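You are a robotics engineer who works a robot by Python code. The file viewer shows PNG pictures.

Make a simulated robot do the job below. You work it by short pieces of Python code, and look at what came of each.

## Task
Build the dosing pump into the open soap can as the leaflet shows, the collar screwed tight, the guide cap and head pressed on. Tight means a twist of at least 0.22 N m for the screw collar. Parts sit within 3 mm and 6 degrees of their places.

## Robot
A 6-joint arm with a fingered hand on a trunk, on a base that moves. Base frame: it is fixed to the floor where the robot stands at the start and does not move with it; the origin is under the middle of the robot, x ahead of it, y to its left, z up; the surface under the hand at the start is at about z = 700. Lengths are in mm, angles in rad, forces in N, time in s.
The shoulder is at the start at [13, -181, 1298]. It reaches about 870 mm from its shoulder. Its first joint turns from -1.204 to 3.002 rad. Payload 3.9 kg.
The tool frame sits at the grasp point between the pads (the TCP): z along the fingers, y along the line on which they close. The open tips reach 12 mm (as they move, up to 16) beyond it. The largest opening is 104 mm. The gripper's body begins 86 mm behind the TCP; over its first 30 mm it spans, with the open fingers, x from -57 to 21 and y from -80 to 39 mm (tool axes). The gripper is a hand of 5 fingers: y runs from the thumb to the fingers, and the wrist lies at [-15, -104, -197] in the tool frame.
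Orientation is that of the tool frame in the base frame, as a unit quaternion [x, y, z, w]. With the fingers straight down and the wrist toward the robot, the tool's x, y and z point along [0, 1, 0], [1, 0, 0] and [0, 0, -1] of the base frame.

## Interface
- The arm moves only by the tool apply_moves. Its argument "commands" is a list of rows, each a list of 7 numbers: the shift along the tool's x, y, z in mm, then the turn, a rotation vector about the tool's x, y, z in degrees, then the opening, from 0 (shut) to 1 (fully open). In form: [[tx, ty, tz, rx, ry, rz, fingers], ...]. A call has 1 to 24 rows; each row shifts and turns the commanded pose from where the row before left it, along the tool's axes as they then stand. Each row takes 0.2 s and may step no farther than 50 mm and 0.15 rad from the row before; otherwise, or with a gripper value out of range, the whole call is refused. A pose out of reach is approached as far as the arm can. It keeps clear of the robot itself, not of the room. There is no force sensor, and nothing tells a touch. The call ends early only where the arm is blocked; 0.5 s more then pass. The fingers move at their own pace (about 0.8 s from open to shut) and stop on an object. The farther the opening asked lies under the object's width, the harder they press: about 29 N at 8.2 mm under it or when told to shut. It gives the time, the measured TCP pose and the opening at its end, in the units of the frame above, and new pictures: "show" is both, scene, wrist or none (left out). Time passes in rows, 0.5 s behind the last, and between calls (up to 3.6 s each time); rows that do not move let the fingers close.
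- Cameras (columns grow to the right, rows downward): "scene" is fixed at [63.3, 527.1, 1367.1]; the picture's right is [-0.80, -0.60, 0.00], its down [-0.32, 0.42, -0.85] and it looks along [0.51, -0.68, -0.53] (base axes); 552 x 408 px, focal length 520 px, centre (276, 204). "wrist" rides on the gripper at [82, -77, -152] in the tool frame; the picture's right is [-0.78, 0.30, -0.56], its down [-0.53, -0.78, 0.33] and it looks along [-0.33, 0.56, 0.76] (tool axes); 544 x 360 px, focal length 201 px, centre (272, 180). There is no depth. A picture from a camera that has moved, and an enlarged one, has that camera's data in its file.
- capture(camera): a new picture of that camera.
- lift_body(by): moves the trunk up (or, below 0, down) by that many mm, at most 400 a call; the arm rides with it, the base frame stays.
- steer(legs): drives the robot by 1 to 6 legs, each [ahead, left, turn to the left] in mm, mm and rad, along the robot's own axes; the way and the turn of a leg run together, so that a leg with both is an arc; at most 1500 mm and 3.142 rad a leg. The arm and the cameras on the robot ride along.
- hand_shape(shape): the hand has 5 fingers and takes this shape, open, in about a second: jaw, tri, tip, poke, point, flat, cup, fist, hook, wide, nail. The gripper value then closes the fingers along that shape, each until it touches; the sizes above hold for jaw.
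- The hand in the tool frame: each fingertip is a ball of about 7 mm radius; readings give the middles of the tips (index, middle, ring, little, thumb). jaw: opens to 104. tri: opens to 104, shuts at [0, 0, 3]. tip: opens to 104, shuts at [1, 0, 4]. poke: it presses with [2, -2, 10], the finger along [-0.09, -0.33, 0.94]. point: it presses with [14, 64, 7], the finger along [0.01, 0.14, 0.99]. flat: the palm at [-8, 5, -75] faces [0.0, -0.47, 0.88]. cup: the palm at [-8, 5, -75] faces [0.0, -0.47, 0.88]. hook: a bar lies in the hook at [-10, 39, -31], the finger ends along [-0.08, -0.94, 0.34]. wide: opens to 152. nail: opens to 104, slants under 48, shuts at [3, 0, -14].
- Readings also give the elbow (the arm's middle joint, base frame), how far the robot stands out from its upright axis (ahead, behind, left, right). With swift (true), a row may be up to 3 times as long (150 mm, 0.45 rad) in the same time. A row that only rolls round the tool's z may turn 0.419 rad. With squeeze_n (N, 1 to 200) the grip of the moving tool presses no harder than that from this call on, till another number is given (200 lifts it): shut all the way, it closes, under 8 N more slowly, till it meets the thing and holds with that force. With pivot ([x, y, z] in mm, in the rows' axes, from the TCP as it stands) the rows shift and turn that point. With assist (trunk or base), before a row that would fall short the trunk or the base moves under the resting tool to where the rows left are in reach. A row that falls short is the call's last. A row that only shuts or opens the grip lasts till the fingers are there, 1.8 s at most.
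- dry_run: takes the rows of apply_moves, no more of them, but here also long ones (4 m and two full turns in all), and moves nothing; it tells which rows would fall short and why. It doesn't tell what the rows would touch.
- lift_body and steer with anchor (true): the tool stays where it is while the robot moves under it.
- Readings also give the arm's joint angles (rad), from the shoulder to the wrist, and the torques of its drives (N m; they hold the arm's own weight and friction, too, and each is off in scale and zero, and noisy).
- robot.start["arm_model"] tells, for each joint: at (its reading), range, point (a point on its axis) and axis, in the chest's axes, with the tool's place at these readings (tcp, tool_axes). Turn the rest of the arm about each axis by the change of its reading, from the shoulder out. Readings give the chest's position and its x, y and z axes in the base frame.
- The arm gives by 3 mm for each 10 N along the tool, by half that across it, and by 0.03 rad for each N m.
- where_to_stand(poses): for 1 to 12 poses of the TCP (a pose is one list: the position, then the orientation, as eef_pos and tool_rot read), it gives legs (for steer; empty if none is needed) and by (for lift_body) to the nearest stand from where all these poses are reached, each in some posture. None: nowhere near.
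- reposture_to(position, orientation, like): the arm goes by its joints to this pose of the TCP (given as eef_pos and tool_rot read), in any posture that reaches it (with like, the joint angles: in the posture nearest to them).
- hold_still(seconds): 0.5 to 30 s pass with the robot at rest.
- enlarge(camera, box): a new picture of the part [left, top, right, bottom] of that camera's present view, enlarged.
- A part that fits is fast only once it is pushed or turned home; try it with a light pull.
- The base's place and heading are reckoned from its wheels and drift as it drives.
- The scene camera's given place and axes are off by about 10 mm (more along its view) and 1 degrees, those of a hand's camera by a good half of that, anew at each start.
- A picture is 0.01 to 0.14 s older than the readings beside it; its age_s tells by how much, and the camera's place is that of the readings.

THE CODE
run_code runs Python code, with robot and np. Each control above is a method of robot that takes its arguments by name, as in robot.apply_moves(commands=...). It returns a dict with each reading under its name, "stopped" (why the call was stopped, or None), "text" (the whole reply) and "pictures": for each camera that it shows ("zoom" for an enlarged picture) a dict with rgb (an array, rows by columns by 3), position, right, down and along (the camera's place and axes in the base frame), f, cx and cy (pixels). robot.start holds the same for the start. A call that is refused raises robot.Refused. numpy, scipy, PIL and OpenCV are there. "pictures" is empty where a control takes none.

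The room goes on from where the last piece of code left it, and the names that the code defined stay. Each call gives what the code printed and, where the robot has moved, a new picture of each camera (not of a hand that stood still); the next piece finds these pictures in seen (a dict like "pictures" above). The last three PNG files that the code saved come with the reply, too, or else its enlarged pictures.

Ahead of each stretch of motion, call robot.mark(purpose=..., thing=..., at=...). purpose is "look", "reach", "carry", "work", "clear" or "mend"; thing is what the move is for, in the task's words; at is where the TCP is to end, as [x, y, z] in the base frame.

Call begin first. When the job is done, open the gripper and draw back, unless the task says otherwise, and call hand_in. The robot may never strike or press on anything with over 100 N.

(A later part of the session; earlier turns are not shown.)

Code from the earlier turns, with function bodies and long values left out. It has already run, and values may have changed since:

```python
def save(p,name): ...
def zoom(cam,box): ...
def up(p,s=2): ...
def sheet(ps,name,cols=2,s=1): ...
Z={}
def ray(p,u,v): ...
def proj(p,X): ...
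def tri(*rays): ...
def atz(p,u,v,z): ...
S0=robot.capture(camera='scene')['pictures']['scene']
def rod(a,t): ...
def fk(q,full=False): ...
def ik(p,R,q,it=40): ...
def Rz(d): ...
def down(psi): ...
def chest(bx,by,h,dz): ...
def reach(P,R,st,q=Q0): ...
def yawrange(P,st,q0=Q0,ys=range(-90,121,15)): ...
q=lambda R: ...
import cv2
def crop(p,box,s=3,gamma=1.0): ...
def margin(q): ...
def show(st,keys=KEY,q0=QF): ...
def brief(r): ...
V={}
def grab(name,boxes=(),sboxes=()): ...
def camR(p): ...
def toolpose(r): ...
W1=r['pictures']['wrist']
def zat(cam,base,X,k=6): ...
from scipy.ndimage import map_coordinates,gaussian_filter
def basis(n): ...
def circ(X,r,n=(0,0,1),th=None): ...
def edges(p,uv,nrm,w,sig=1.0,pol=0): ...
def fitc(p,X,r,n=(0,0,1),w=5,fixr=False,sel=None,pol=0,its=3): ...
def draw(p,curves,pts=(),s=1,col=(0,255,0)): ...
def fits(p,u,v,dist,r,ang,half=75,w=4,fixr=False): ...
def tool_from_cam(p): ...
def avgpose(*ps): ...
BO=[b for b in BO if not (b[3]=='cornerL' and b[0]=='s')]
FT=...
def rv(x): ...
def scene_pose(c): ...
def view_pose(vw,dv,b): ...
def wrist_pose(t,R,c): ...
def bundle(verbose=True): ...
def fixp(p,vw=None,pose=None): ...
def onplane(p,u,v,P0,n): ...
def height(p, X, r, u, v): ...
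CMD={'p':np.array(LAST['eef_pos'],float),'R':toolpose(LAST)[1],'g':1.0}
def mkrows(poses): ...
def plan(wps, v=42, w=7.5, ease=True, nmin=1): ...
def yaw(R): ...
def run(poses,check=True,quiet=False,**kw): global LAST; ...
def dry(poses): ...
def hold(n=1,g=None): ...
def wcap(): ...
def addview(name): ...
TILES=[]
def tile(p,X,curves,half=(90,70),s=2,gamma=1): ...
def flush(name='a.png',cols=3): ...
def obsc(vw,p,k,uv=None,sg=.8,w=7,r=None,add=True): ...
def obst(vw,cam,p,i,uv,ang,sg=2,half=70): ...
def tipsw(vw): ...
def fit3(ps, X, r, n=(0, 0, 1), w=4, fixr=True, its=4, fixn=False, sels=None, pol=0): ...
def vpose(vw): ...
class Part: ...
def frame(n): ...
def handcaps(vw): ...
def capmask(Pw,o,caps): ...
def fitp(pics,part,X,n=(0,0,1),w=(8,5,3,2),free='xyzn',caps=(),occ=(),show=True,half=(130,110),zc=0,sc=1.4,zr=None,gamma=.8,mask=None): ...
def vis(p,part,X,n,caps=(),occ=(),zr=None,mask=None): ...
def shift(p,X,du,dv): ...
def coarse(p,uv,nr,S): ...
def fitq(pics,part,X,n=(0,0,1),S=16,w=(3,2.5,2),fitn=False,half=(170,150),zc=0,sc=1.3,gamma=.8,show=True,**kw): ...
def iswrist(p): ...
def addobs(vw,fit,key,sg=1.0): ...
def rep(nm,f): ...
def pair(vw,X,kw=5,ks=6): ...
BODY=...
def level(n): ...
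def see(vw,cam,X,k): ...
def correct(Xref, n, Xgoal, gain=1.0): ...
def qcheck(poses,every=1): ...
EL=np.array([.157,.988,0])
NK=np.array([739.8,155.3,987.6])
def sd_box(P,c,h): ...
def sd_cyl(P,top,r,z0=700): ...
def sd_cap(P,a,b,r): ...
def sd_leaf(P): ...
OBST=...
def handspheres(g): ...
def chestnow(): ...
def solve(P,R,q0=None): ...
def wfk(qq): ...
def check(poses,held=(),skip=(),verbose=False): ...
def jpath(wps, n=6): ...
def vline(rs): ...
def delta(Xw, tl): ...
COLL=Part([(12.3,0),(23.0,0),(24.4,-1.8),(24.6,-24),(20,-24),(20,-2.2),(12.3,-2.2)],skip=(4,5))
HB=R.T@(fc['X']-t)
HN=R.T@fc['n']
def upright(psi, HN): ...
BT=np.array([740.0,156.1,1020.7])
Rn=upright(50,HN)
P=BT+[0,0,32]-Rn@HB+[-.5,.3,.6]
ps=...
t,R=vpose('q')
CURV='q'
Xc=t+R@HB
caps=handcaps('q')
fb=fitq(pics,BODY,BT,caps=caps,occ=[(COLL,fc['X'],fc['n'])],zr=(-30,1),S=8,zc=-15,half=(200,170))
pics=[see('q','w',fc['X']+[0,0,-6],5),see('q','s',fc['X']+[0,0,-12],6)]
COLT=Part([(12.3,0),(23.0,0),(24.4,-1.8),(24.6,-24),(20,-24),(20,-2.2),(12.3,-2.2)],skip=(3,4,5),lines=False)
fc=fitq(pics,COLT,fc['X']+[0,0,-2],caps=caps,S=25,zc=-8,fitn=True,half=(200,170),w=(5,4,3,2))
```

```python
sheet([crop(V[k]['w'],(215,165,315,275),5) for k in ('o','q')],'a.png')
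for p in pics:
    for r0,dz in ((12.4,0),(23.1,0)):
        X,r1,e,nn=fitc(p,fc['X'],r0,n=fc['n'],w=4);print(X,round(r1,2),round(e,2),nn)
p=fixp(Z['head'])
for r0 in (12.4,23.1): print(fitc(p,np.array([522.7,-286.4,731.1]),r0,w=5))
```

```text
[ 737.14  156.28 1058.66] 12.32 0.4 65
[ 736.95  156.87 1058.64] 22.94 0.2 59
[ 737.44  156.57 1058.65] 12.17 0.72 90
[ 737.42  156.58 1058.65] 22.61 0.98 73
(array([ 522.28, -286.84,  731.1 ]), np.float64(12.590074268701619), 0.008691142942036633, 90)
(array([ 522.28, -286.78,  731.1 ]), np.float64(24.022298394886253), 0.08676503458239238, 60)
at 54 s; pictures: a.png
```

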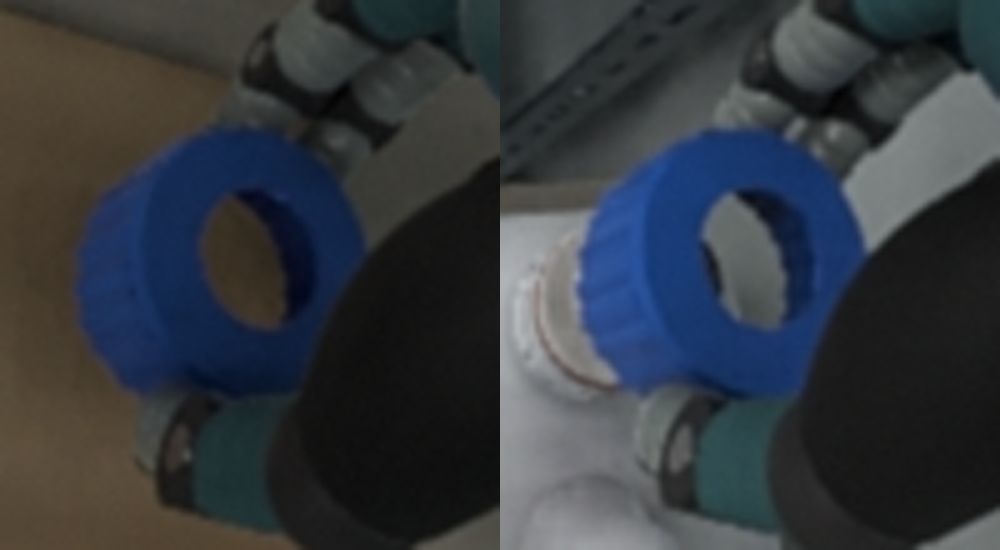

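```python
def rectify(p,X,n,R=30,s=12):
    a,b,n=basis(n);g=(np.arange(-R*s,R*s)+.5)/s
    Pw=X+g[None,:,None]*a-g[:,None,None]*b;uv=proj(p,Pw)
    img=np.stack([map_coordinates(np.asarray(p['rgb'],float)[...,c],[uv[...,1]-.5,uv[...,0]-.5],order=1) for c in range(3)],-1)
    return img
def rshow(p,X,n,rs,R=28,s=10,gamma=.7):
    img=(255*(rectify(p,X,n,R,s)/255)**gamma).astype(np.uint8).copy()
    for r in rs:
        for th in np.linspace(0,2*np.pi,60): img[int(R*s+r*s*np.sin(th)),int(R*s+r*s*np.cos(th))]=(255,255,0)
    return {'rgb':img}
pn=[b[2] for b in BO if b[1]=='n' and b[3]=='collar']
Xr=fitc(pn[0],np.array([522.7,-286.4,731.1]),12.5,w=5);print(Xr)
sheet([rshow(fixp(Z['head']),np.array([522.28,-286.84,731.1]),(0,0,1),[12.5,23.5]),rshow(pn[0],Xr[0],(0,0,1),[12.5,23.5]),
       rshow(pics[0],fc['Xs'][0],(0,0,1),[12.5,23.5]),rshow(pics[1],fc['Xs'][1],(0,0,1),[12.5,23.5])],'a.png')
```

```text
(array([ 522.92, -286.33,  731.1 ]), np.float64(12.613945812602356), 0.20178734654379812, 90)
at 54 s; pictures: a.png
```

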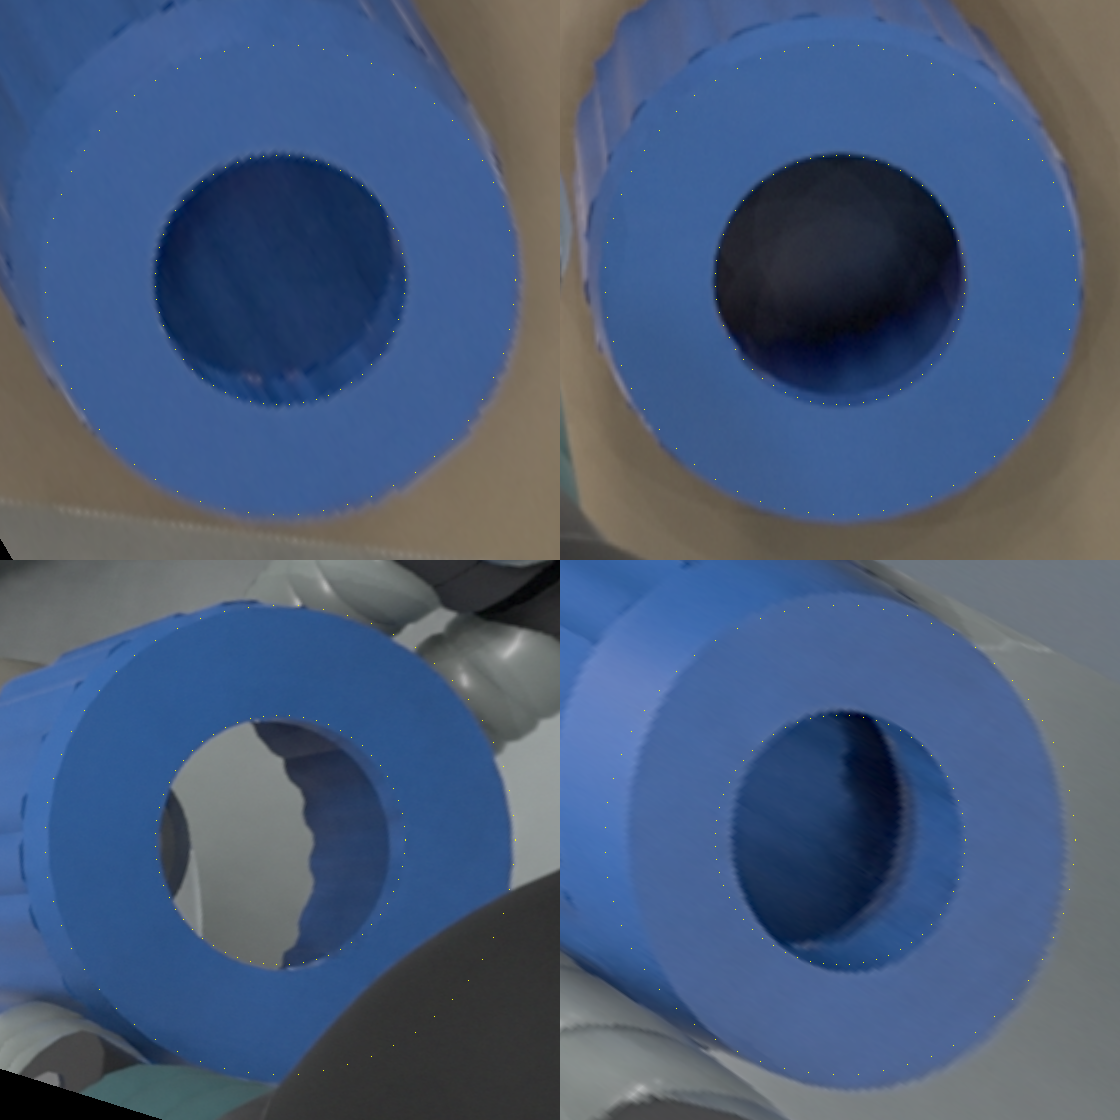

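```python
COLT=Part([(12.6,0),(24.0,0),(25.3,-1.8),(25.5,-24),(20,-24),(20,-2.4),(12.6,-2.4)],skip=(2,3,4,5),lines=False)
COLL=Part([(12.6,0),(24.0,0),(25.3,-1.8),(25.5,-24),(20,-24),(20,-2.4),(12.6,-2.4)],skip=(4,5))
X0=t+R@[0,0,-6.5]
for it in range(2):
    fc=fitq(pics,COLT,X0,n=fc['n'],caps=caps,S=20 if it==0 else 6,zc=-8,fitn=True,half=(200,170),w=(5,4,3,2),show=it==1);rep('collar',fc);print(R.T@(fc['X']-t));X0=fc['X']
X,n,e=fitp([pics[0]],COLT,fc['X'],fc['n'],caps=caps,w=(3,2,2),show=False);print('wrist only',X,R.T@(X-t),np.degrees(n[:2]),e)
X,n,e=fitp([pics[1]],COLT,fc['X'],fc['n'],caps=caps,w=(3,2,2),show=False);print('scene only',X,np.degrees(n[:2]),e)
for i in (0,1): tile(pics[i],fc['Xs'][i]+[0,0,-10],[vis(pics[i],COLL,fc['Xs'][i],fc['n'])[1]],(200,170),1.3)
flush(cols=2)
```

```text
collar [ 737.05  156.62 1058.78] tilt [1.99 1.71] miss [0.09 0.09] res 0.25
[  2.79  -2.18 -10.27]
collar [ 737.54  156.28 1058.51] tilt [2.48 1.81] miss [0.17 0.17] res 0.25
[  2.18  -2.11 -10.02]
wrist only [ 738.27  156.29 1057.  ] [ 1.6  -1.58 -8.54] [2.27 1.78] 0.21
scene only [ 740.15  154.99 1057.47] [2.22 1.8 ] 0.03
at 54 s; pictures: a.png
```

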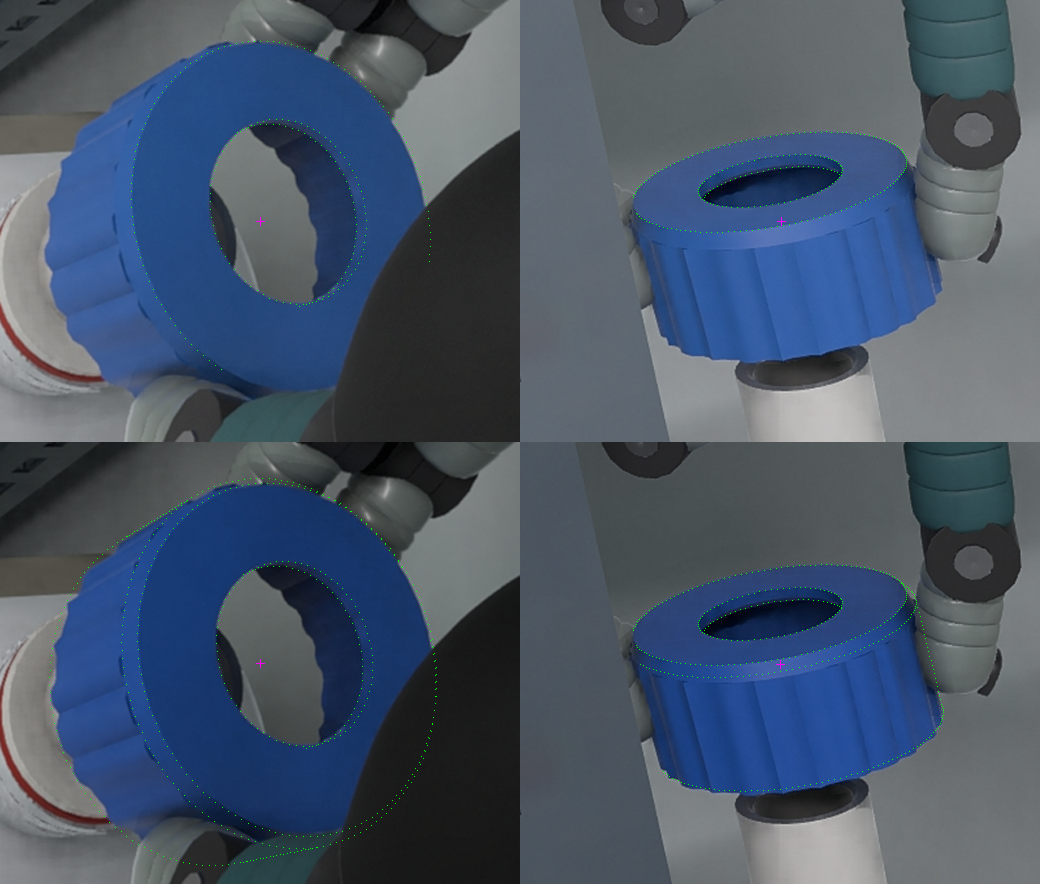

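```python
nC=np.array([np.radians(2.25),np.radians(1.8),1]);nC/=np.linalg.norm(nC)
HN=R.T@nC;HB=R.T@(fc['X']-t)
P,Rn=correct(fc['X'],nC,fb['X']+[0,0,6.0])
r=run([(P+[0,0,d],Rn,0.) for d in (26,15,5,0)])
wb=addview('r');t,R=vpose('r');CURV='r'
pics=[see('r','w',BT+[0,0,0],5),see('r','s',BT+[0,0,-8],6)];caps=handcaps('r')
fc=fitq(pics,COLT,t+R@HB,n=R@HN,caps=caps,S=14,zc=-8,fitn=True,half=(200,170),w=(4,3,2));rep('collar',fc);print(R.T@(fc['X']-t))
fb=fitq(pics,BODY,fb['X'],caps=caps,occ=[(COLL,fc['X'],fc['n'])],zr=(-30,1),S=12,zc=-8,half=(200,170));rep('body',fb)
print(fb['X']-fc['X'])
flush(cols=2)
```

```text
t 56.1 cmd [ 739.7   157.41 1016.58] err [-0.3  -1.61 -0.48] rot err [-0.17  0.34  0.  ] yaw 50.0 gap 39.9 stopped None
 tips [9.2, 26.2, 4.9] [-8.8, 25.7, 3.5] [-0.2, -32.4, 3.3] q [0.777, 0.185, 0.0, 1.203, 0.419, -1.389, -0.412] tau [27.32, 2.25, -0.15, 7.38, -0.28, 0.79, 0.04] chest [20.8, 73.9, 1347.4]
cam-tool [ 2.03 -0.38 -0.39] view-cmd [ 0.71 -1.8  -0.68]
collar [ 737.82  155.31 1024.86] tilt [0.17 0.11] miss [0. 0.] res 0.26
[ 1.88 -1.82 -8.95]
body [ 739.82  156.34 1019.98] tilt [0. 0.] miss [0.28 0.28] res 0.49
[ 2.    1.03 -4.88]
at 56 s; pictures: scene, wrist, a.png
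```

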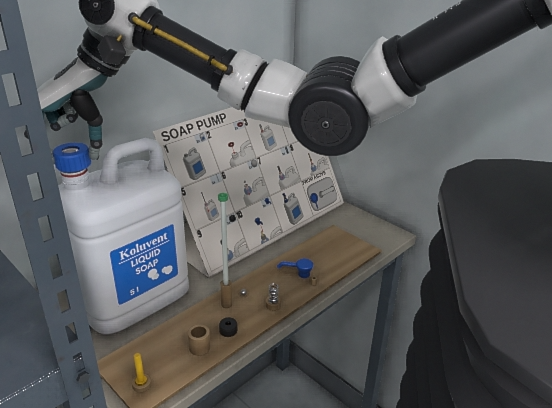

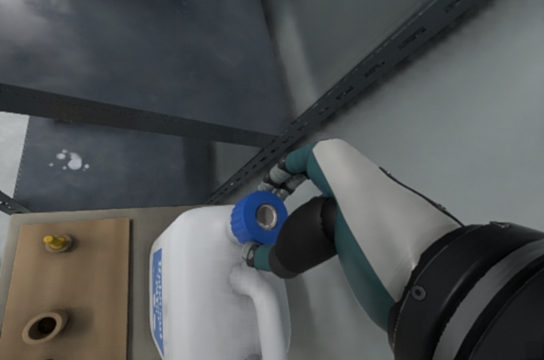

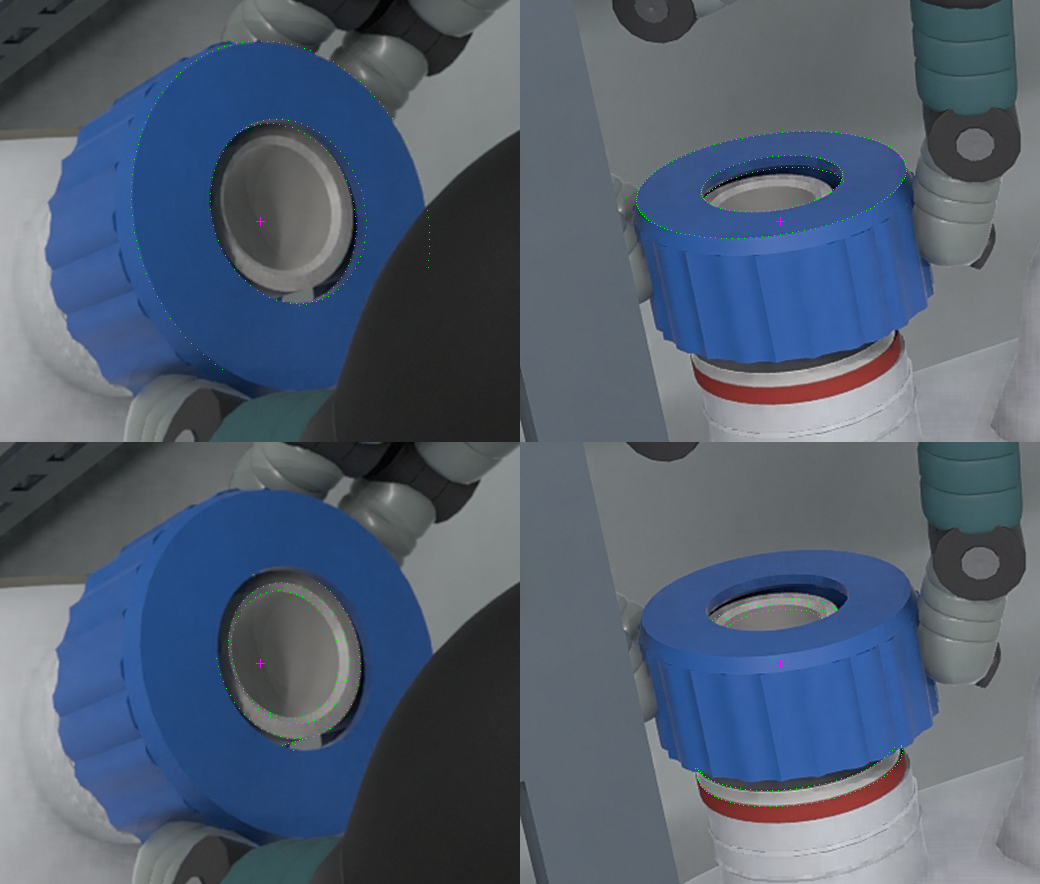

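```python
pb0=[fixp(Z['body']),fixp(V['b']['body'],'b')]
for p in pb0:
    X=fitc(p,FT['body'],11.95,w=3)[0]
    TILES.append(rshow(p,X,(0,0,1),[9,10,12],R=14,s=16,gamma=1.2))
flush('b.png',2)
BTOP=Part([(10.0,0),(11.95,0),(11.95,-25.5),(9,-25.5),(9,-1.0)],skip=(2,3),lines=False)
fb2=fitq(pics,BTOP,fb['X'],caps=caps,occ=[(COLL,fc['X'],fc['n'])],S=6,half=(90,80),sc=3);rep('body',fb2);print(fb2['X']-fc['X'])
flush(cols=2)
```

```text
body [ 739.35  156.44 1021.12] tilt [0. 0.] miss [0.03 0.03] res 0.23
[ 1.53  1.13 -3.74]
at 56 s; pictures: b.png, a.png
```

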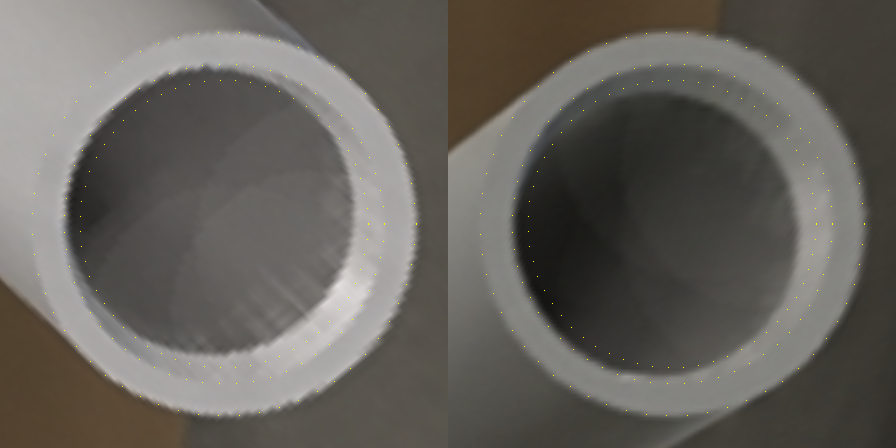

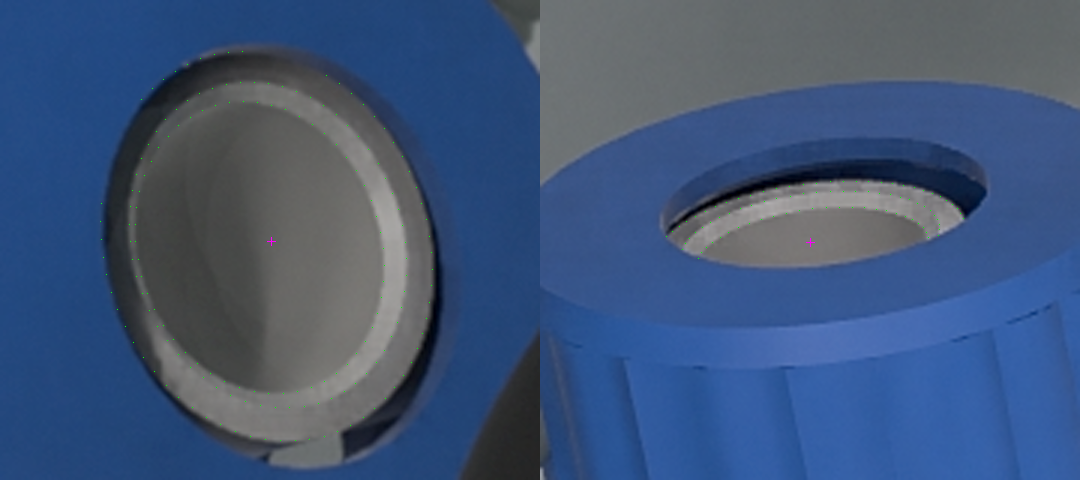

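```python
HB=R.T@(fc['X']-t);HN=R.T@fc['n']
r=run([(CMD['p']+[1.5,1.05,-.3],CMD['R'],0.)])
def collar_vs_body(vw,Xb,show=True):
    global t,R,CURV,pics,fc,fb2,caps
    addview(vw);t,R=vpose(vw);CURV=vw
    pics=[see(vw,'w',Xb+[0,0,-2],5),see(vw,'s',Xb+[0,0,-12],6)];caps=handcaps(vw)
    Xc=t+R@HB
    fb2=fitq(pics,BTOP,Xb,caps=caps,occ=[(COLL,Xc,R@HN)],S=10,show=False)
    fc=fitq(pics,COLT,Xc,n=R@HN,caps=caps,occ=[(BODY,fb2['X'],fb2['n'])],S=14,zc=-8,fitn=True,half=(200,170),w=(4,3,2));rep('collar',fc);print(' in hand',R.T@(fc['X']-t))
    fb2=fitq(pics,BTOP,fb2['X'],caps=caps,occ=[(COLL,fc['X'],fc['n'])],S=6,half=(90,80),sc=2.7);rep('body',fb2);print('body-collar',fb2['X']-fc['X'])
    flush(cols=2)
collar_vs_body('s1',fb2['X'])
```

```text
t 56.7 cmd [ 741.2   158.46 1016.28] err [ 0.7  -1.56  2.22] rot err [-0.17  0.34  0.  ] yaw 50.0 gap 39.9 stopped None
 tips [9.2, 26.2, 4.9] [-8.8, 25.7, 3.5] [-0.2, -32.4, 3.3] q [0.785, 0.183, 0.0, 1.19, 0.419, -1.384, -0.415] tau [26.89, 1.61, -0.1, 6.77, -0.43, 0.98, 0.02] chest [21.0, 74.0, 1347.4]
cam-tool [-0.38  0.31 -1.45] view-cmd [ 0.5  -1.41  1.49]
collar [ 739.17  156.54 1026.11] tilt [0.02 0.02] miss [0.4 0.4] res 0.24
 in hand [ 1.7  -1.96 -8.34]
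body [ 738.78  156.94 1021.5 ] tilt [0. 0.] miss [0.1 0.1] res 0.22
body-collar [-0.4   0.4  -4.61]
at 57 s; pictures: scene, wrist, a.png
```

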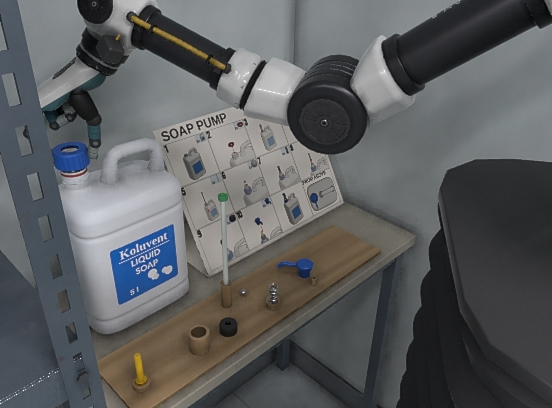

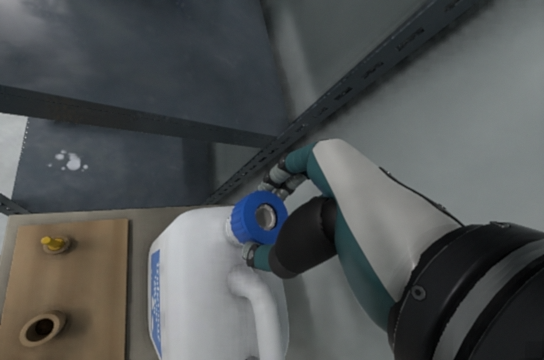

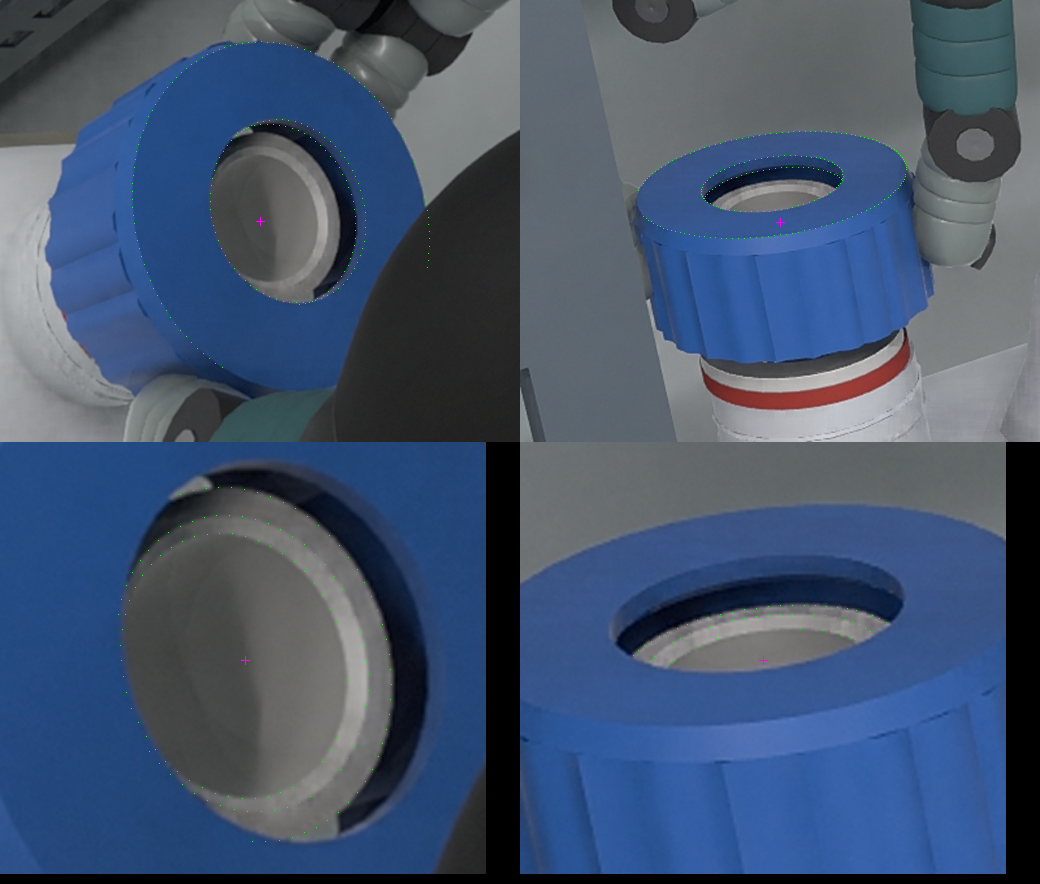

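```python
P=CMD['p']+[-.3,.3,0]
r=run([(P-[0,0,d],CMD['R'],0.) for d in (1.5,3.5,6,9)])
collar_vs_body('s2',fb2['X'])
```

```text
t 57.7 cmd [ 740.9   158.76 1007.28] err [ 0.8  -2.66 -0.88] rot err [-0.28  0.38  0.  ] yaw 50.0 gap 39.9 stopped None
 tips [9.2, 26.2, 4.9] [-8.8, 25.7, 3.5] [-0.2, -32.4, 3.3] q [0.771, 0.182, 0.0, 1.18, 0.417, -1.361, -0.422] tau [25.99, 1.49, -0.15, 7.3, -0.36, 0.93, 0.04] chest [21.0, 73.9, 1347.4]
cam-tool [-1.12  1.71  0.34] view-cmd [ 0.23 -1.81 -0.71]
collar [ 738.73  156.63 1014.84] tilt [-0.26  0.37] miss [0.18 0.18] res 0.24
 in hand [ 1.71 -1.73 -8.27]
body [ 739.38  156.55 1021.07] tilt [0. 0.] miss [0.18 0.18] res 0.23
body-collar [ 0.65 -0.08  6.23]
at 58 s; pictures: scene, wrist, a.png
```

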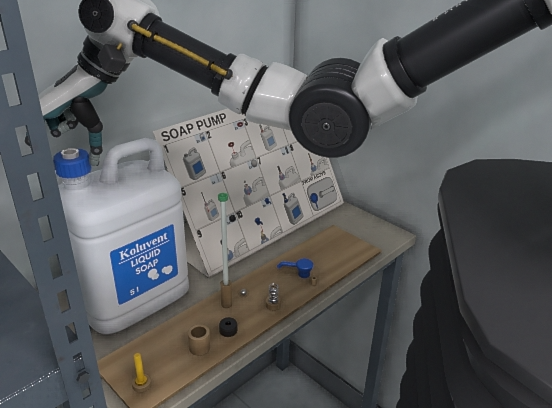

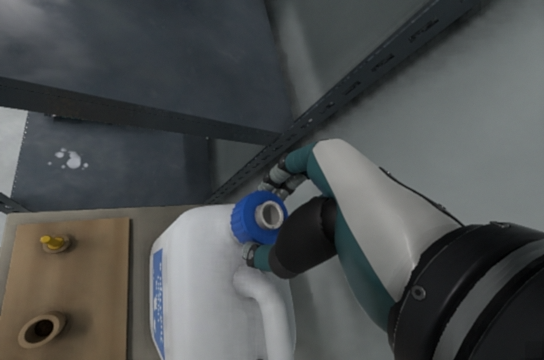

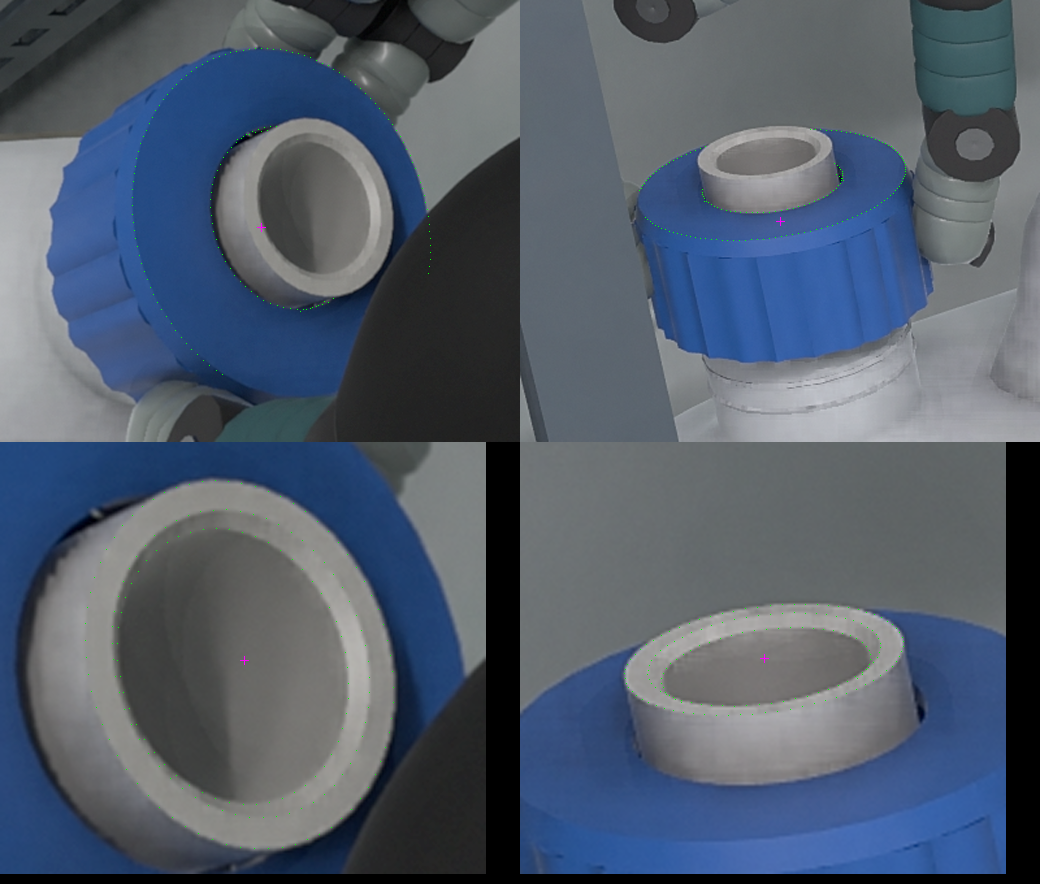

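```python
P=CMD['p']+[.5,0,0]
r=run([(P-[0,0,d],CMD['R'],0.) for d in (3,7,10.5,13)])
collar_vs_body('s3',fb2['X'])
```

```text
t 58.9 cmd [741.4  158.76 994.28] err [ 0.9  -2.86  3.82] rot err [ 0.07  0.01 -0.15] yaw 49.9 gap 39.9 stopped None
 tips [8.2, 25.6, 3.6] [-7.7, 24.9, 3.8] [-0.2, -32.4, 3.3] q [0.77, 0.182, 0.0, 1.155, 0.421, -1.332, -0.433] tau [19.33, 0.87, 0.05, 4.88, 0.02, -0.35, 0.07] chest [17.9, 73.7, 1346.1]
cam-tool [-0.42  1.44 -0.73] view-cmd [ 0.69 -2.14  3.45]
collar [ 738.66  155.6  1008.75] tilt [ 0.02 -0.08] miss [0.23 0.23] res 0.22
 in hand [  2.05  -2.83 -11.05]
body [ 737.95  156.04 1021.77] tilt [0. 0.] miss [0.27 0.27] res 0.25
body-collar [-0.71  0.43 13.01]
at 59 s; pictures: scene, wrist, a.png
```

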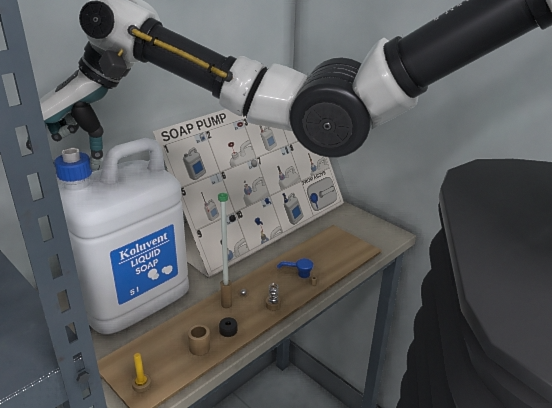

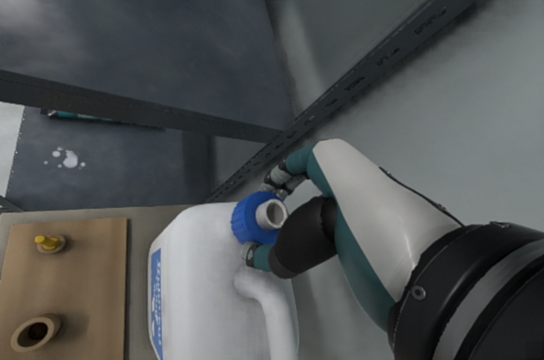

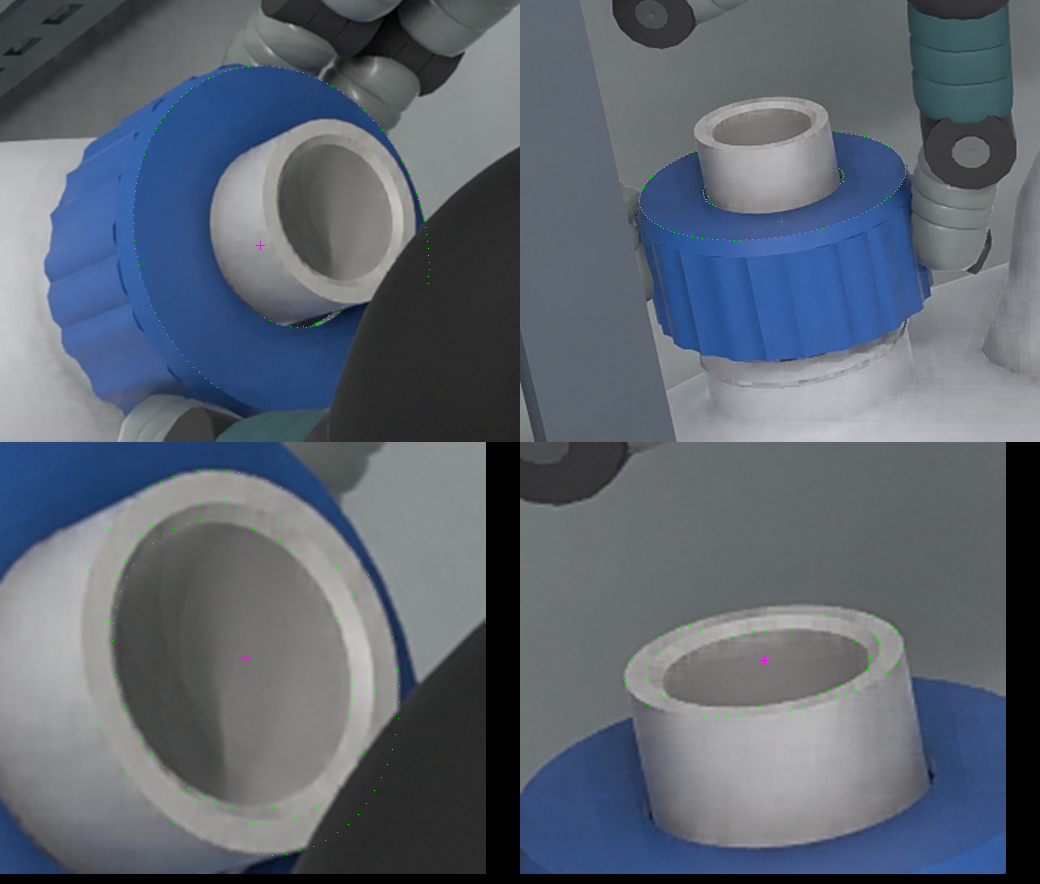

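```python
HC=NK-EL*60
pw_=see('s3','w',HC+[0,0,5],2.5);ps_=see('s3','s',HC+[0,0,0],3.5)
cur=[circ(NK-EL*58+[0,0,-25],14),circ(NK-EL*58+[0,0,-3],13),circ(NK-EL*85+[0,0,9],12,EL),circ(NK-EL*115+[0,0,9],12,EL)]
sheet([draw(p,cur,s=1) for p in (pw_,ps_)],'a.png',2)
CANREF=zoom('scene',[90,135,190,209]);LABREF=zoom('scene',[100,220,192,308])
def turn(center_tool,psi1,dz=0,g=None,step=12):
    p0,R0=CMD['p'],CMD['R'];C=p0+R0@np.array(center_tool,float);d=psi1-yaw(R0)
    n=int(np.ceil(abs(d)/step))+1;wt=np.ones(n);wt[0]=.5;wt[-1]=.5;u=np.cumsum(wt)/wt.sum()
    return [(C+Rz(d*x)@(p0-C)+[0,0,dz*x],Rz(d*x)@R0,CMD['g'] if g is None else g) for x in u]
ps=turn([.6,-1.2,0],-50,step=8)
check([(a,b,.42) for a,b,c in ps],skip=('neck',),verbose=True)
```

```text
0 [741. 159. 994.] 46 tilt 1 [ 0.75  0.17  1.16  0.37 -1.3  -0.37] 0 [ 0.57 96.01]
1 [741. 159. 994.] 38 tilt 1 [ 0.73  0.14  1.19  0.26 -1.28 -0.22] 0 [  0.54 103.24]
2 [742. 158. 994.] 31 tilt 1 [ 0.71  0.11  1.21  0.15 -1.26 -0.08] 0 [  0.51 108.62]
3 [742. 158. 994.] 23 tilt 1 [ 0.7   0.08  1.21  0.03 -1.25  0.07] 0 [  0.48 111.62]
4 [741. 158. 994.] 15 tilt 1 [ 0.7   0.05  1.2  -0.09 -1.25  0.21] 0 [  0.45 111.93]
5 [741. 158. 994.] 8 tilt 1 [ 0.71  0.02  1.17 -0.2  -1.25  0.36] 0 [  0.42 110.03]
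6 [741. 158. 994.] 0 tilt 1 [ 0.72 -0.    1.13 -0.31 -1.26  0.51] 0 [  0.4  106.66]
7 [741. 157. 994.] -8 tilt 1 [ 0.74 -0.03  1.08 -0.41 -1.28  0.66] 0 [  0.37 102.22]
8 [741. 157. 994.] -15 tilt 1 [ 0.76 -0.05  1.02 -0.5  -1.31  0.8 ] 0 [ 0.35 96.7 ]
9 [741. 157. 994.] -23 tilt 1 [ 0.79 -0.06  0.95 -0.57 -1.34  0.96] 0 [ 0.34 89.92]
10 [741. 157. 994.] -31 tilt 1 [ 0.84 -0.08  0.86 -0.63 -1.38  1.11] 0 [ 0.33 81.56]
11 [741. 157. 994.] -38 tilt 1 [ 0.89 -0.09  0.76 -0.68 -1.42  1.26] 0 [ 0.32 71.19]
12 [741. 157. 994.] -46 tilt 1 [ 0.95 -0.09  0.63 -0.7  -1.45  1.42] 0 [ 0.31 58.04]
13 [740. 157. 994.] -50 tilt 1 [ 0.99 -0.09  0.55 -0.71 -1.47  1.5 ] 0 [ 0.31 49.85]
14 rows; unreachable 0 margin [ 0.31 49.85] max dq 0.16 {'can': (21, 13), 'handle': (18, 13), 'rack': (-67, 13)}
at 59 s; pictures: a.png
```

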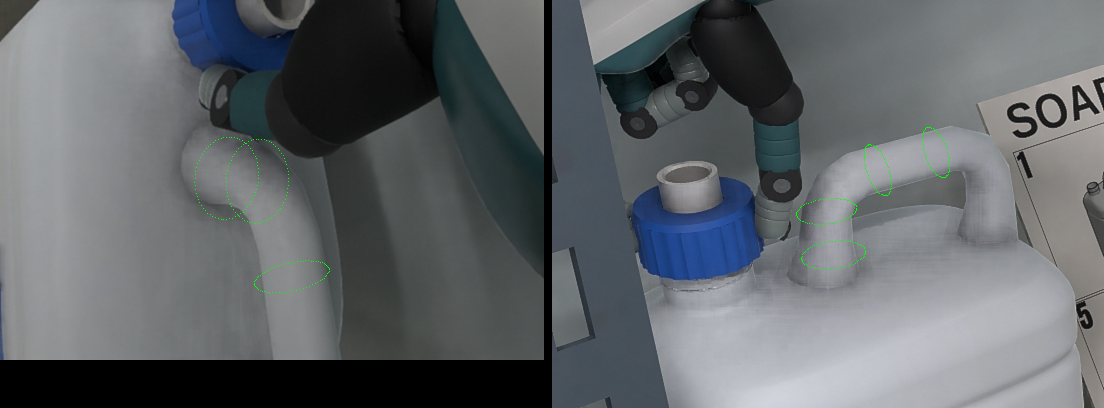

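```python
ims=[fixp(W1,'a'),fixp(V['k']['w'],'k'),fixp(V['j']['w'],'j'),fixp(V['s3']['w'],'s3')]
sheet([crop(p,(0,0,544,360),1.5,.6) for p in ims],'a.png',2)
```

```text
at 59 s; pictures: a.png
```

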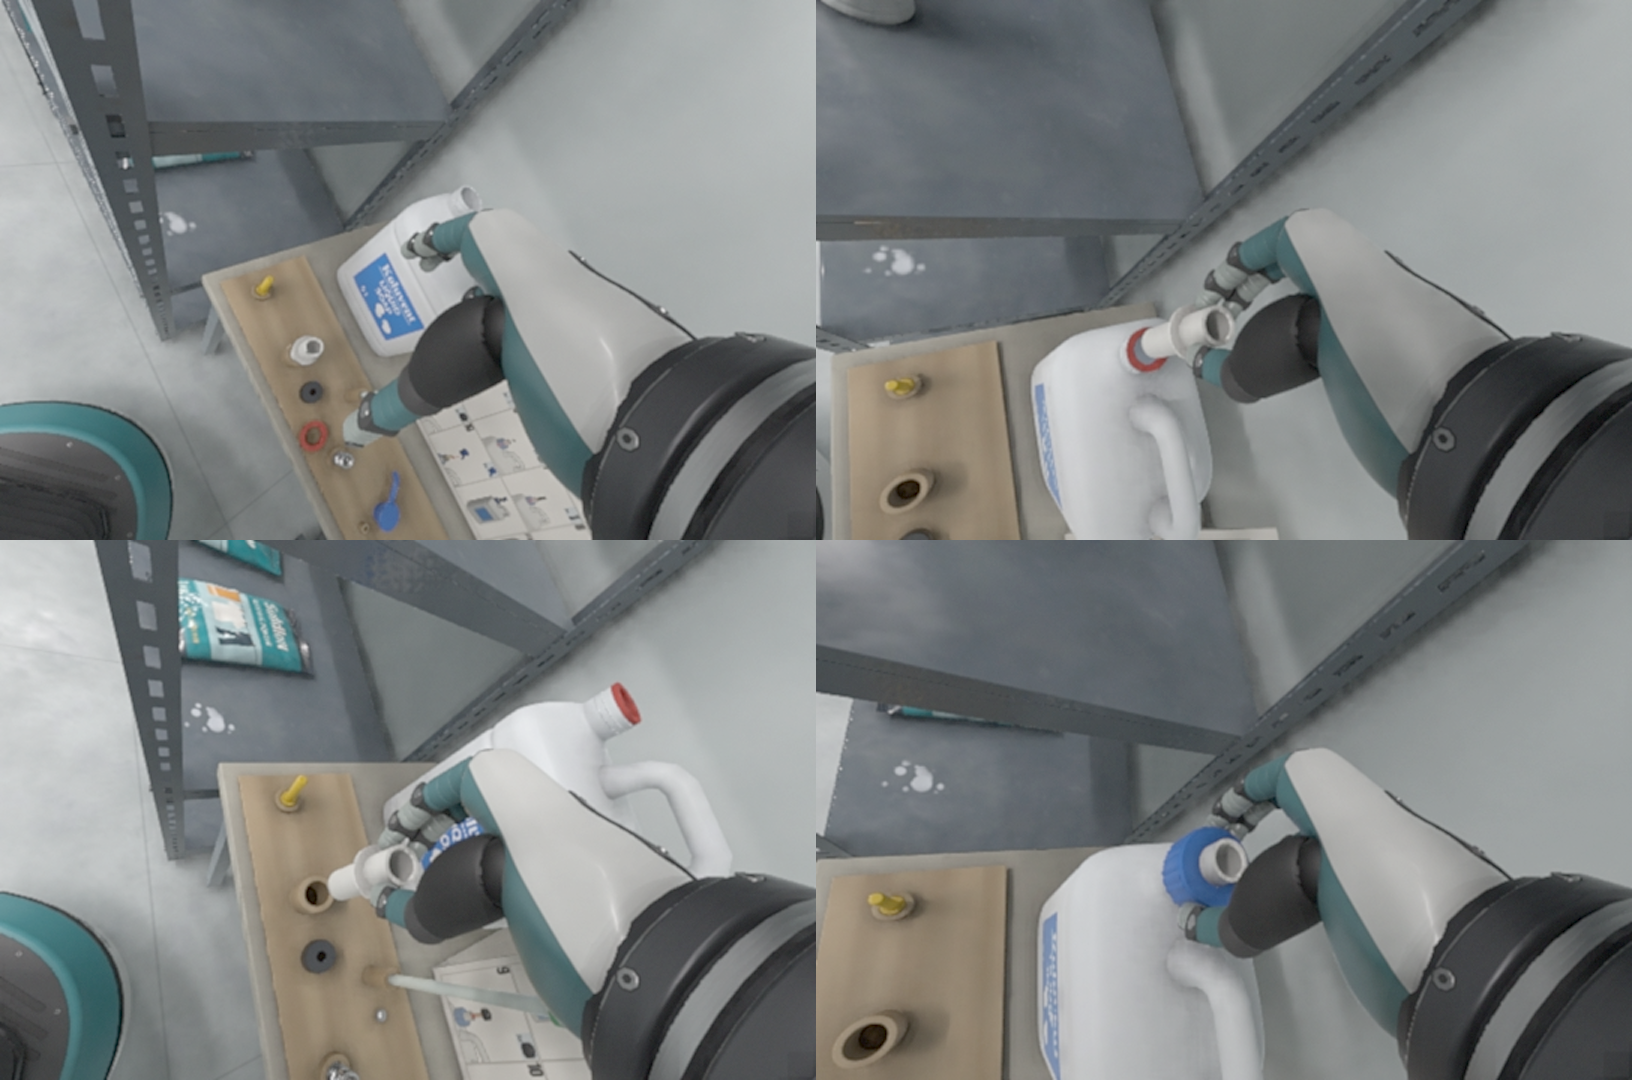

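```python
off=[(0,0),(816,0),(0,540),(816,540)]
def rr(i,u,v): return ray(ims[i],(u-off[i][0])/1.5,(v-off[i][1])/1.5)
print('shelf/back post',tri(rr(0,443,120),rr(1,1190,220),rr(2,562,630),rr(3,1243,737)))
print('back post near edge',vline([rr(0,578,0),rr(0,390,193),rr(1,1487,0),rr(1,1180,240),rr(2,690,545),rr(2,480,713),rr(3,1527,545)]))
print('back post inner edge',vline([rr(0,535,0),rr(1,1395,0),rr(2,645,545),rr(3,1435,545)]))
print('front post right edge',vline([rr(0,135,0),rr(0,172,335),rr(2,178,545),rr(2,183,855)]))
print('front post corner',vline([rr(0,52,0),rr(2,128,545),rr(2,172,850),ray(fixp(S0),19,0)]))
print('front post scene right edge x wrist right edge',vline([ray(fixp(S0),19.6,0),ray(fixp(S0),106,404),rr(0,135,0),rr(2,178,545)]))
print('table back-left corner',atz(ims[1],(1157-816)/1.5,305/1.5,700))
```

```text
shelf/back post (array([868.22, 291.01, 942.37]), [np.float64(1.6619370149215043), np.float64(3.0698170988621998), np.float64(3.0606134939592127), np.float64(1.4220002463521995)])
back post near edge [886.61 278.31]
back post inner edge [888.75 316.09]
front post right edge [484.58 337.59]
front post corner [457.65 328.1 ]
front post scene right edge x wrist right edge [480.2  316.82]
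table back-left corner [904.94 219.55 700.  ]
at 59 s; pictures: none, as the robot has not moved
```

```python
OBST['rack']=lambda P:np.minimum.reduce([sd_cyl(P,np.array([470,342,2000]),28,0),sd_cyl(P,np.array([885,298,2000]),25,0),sd_box(P,np.array([720,605,920]),[220,300,24])])
robot.mark(purpose='work',thing='screw collar',at=[741,157,995])
ps=turn([.6,-1.2,0],-50,dz=.3,step=12)
check([(a,b,.42) for a,b,c in ps],skip=('neck',))
r=run(ps)
def ribs(p,X):
    # unrolled near side of the collar: columns are world azimuth
    az=np.radians(np.arange(85,215,.25));zz=np.arange(2,-28,-.1)
    Pw=X+np.stack([25.3*np.cos(az)[None,:]+0*zz[:,None],25.3*np.sin(az)[None,:]+0*zz[:,None],zz[:,None]+0*az[None,:]],-1);uv=proj(p,Pw)
    return np.stack([map_coordinates(np.asarray(p['rgb'],float)[...,c],[uv[...,1]-.5,uv[...,0]-.5],order=1) for c in range(3)],-1)
def canshift():
    out=[]
    for ref,box in ((CANREF,[90,135,190,209]),(LABREF,[100,220,192,308])):
        a=cv2.cvtColor(ref['rgb'].astype(np.uint8),cv2.COLOR_RGB2GRAY);b=cv2.cvtColor(zoom('scene',box)['rgb'].astype(np.uint8),cv2.COLOR_RGB2GRAY)
        for (l,t_,r_,b_) in ([(300,20,440,160)] if ref is CANREF else [(100,130,220,230),(300,60,440,170)]):
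            m=cv2.matchTemplate(b,a[t_:b_,l:r_],cv2.TM_CCOEFF_NORMED);_,s,_,loc=cv2.minMaxLoc(m);out.append((loc[0]-l,loc[1]-t_,round(s,2)))
    print('can shift px (handle, label L, label R)',out)
def collar_now(vw,z=None):
    global fc,fb2,pics,t,R,CURV
    addview(vw);t,R=vpose(vw);CURV=vw;caps=handcaps(vw)
    pics=[see(vw,'w',BT+[0,0,-12],4),see(vw,'s',BT+[0,0,-16],6)]
    Xc=np.r_[BT[:2],fc['X'][2] if z is None else z]
    fb2=fitq(pics,BTOP,BT,caps=caps,S=10,show=False);rep('body',fb2)
    Xc=np.r_[fb2['X'][:2],Xc[2]]
    fc=fitq(pics,COLT,Xc,caps=caps,occ=[(BODY,fb2['X'],fb2['n'])],S=16,zc=-5,fitn=True,half=(200,170),w=(4,3,2));rep('collar',fc)
    print(' in hand',R.T@(fc['X']-t),'body-collar',fb2['X']-fc['X']);flush(cols=2);canshift()
collar_now('t1')
```

```text
10 rows; unreachable 0 margin [ 0.31 49.97] max dq 0.22 {'can': (21, 2), 'handle': (18, 9)}
t 61.2 cmd [740.49 156.92 994.58] err [ 1.01 -3.32  3.52] rot err [-0.16 -0.14 -0.02] yaw -50.0 gap 40.8 stopped None
 tips [8.2, 25.6, 3.6] [-9.2, 25.9, 4.8] [-0.3, -31.3, 2.6] q [0.981, -0.094, 0.0, 0.581, -0.714, -1.485, 1.485] tau [25.93, -2.94, -0.1, 5.64, -0.17, 0.6, 0.11] chest [18.1, 73.0, 1346.7]
cam-tool [-0.14  0.93 -1.89] view-cmd [ 0.95 -2.86  2.57]
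body [ 740.12  155.47 1020.63] tilt [0. 0.] miss [0.4 0.4] res 0.25
collar [ 740.6   155.21 1006.42] tilt [-0.3  -0.45] miss [0.36 0.36] res 0.25
 in hand [ 0.17 -1.25 -9.29] body-collar [-0.48  0.26 14.21]
can shift px (handle, label L, label R) [(0, 0, 0.88), (0, 0, 1.0), (0, 0, 1.0)]
at 61 s; pictures: scene, wrist, a.png
```

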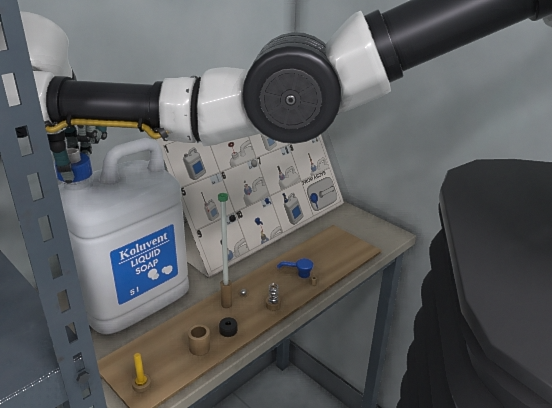

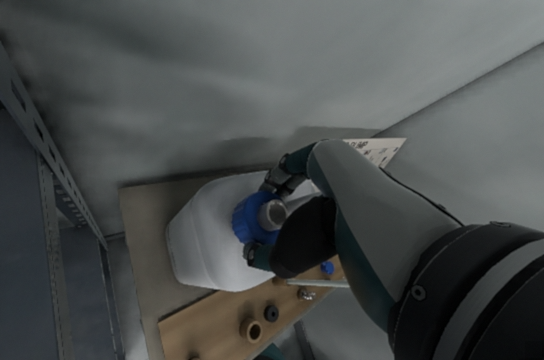

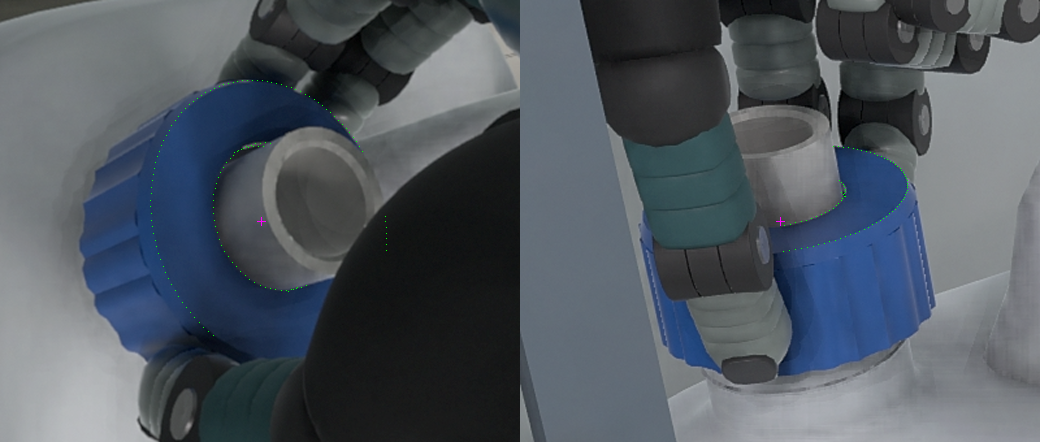

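```python
PIV=np.array([.4,-1.2,0]);CC=(CMD['p']+CMD['R']@[.6,-1.2,0])[:2];print(CC)
def at(psi,z,g): 
    R_=down(psi);return (np.r_[CC,z]-R_@PIV,R_,g)
def arc(a,b,z0,z1,g,step):
    n=int(np.ceil(abs(b-a)/step))+1;wt=np.ones(n);wt[0]=.5;wt[-1]=.5;u=np.cumsum(wt)/wt.sum()
    return [at(a+(b-a)*x,z0+(z1-z0)*x,g) for x in u]
def stroke(ztop,a=55,b=-55,sq=6,gopen=.57):
    z=ztop-7.5;y0=yaw(CMD['R'])
    ps=hold(1,gopen)+[at(y0+4,(CMD['p'][2]+z)/2,gopen)]+arc(y0+4,a,z,z,gopen,21)+[at(a,z,0.)]+arc(a,b,z,z-.5-4.4*(a-b)/360,0.,14)
    return run(ps,squeeze_n=sq)
r=stroke(1006.6)
collar_now('t2',1005)
```

```text
[740.17 158.23]
Traceback (most recent call last):
  File "code59", line 11, in <module>
    r=stroke(1006.6)
  File "code59", line 10, in stroke
    return run(ps,squeeze_n=sq)
  File "code20", line 34, in run
    r=robot.apply_moves(commands=rows,**kw);LAST=r
Refused: row 3 steps farther than a row can; nothing moved
at 61 s; pictures: scene, wrist
```

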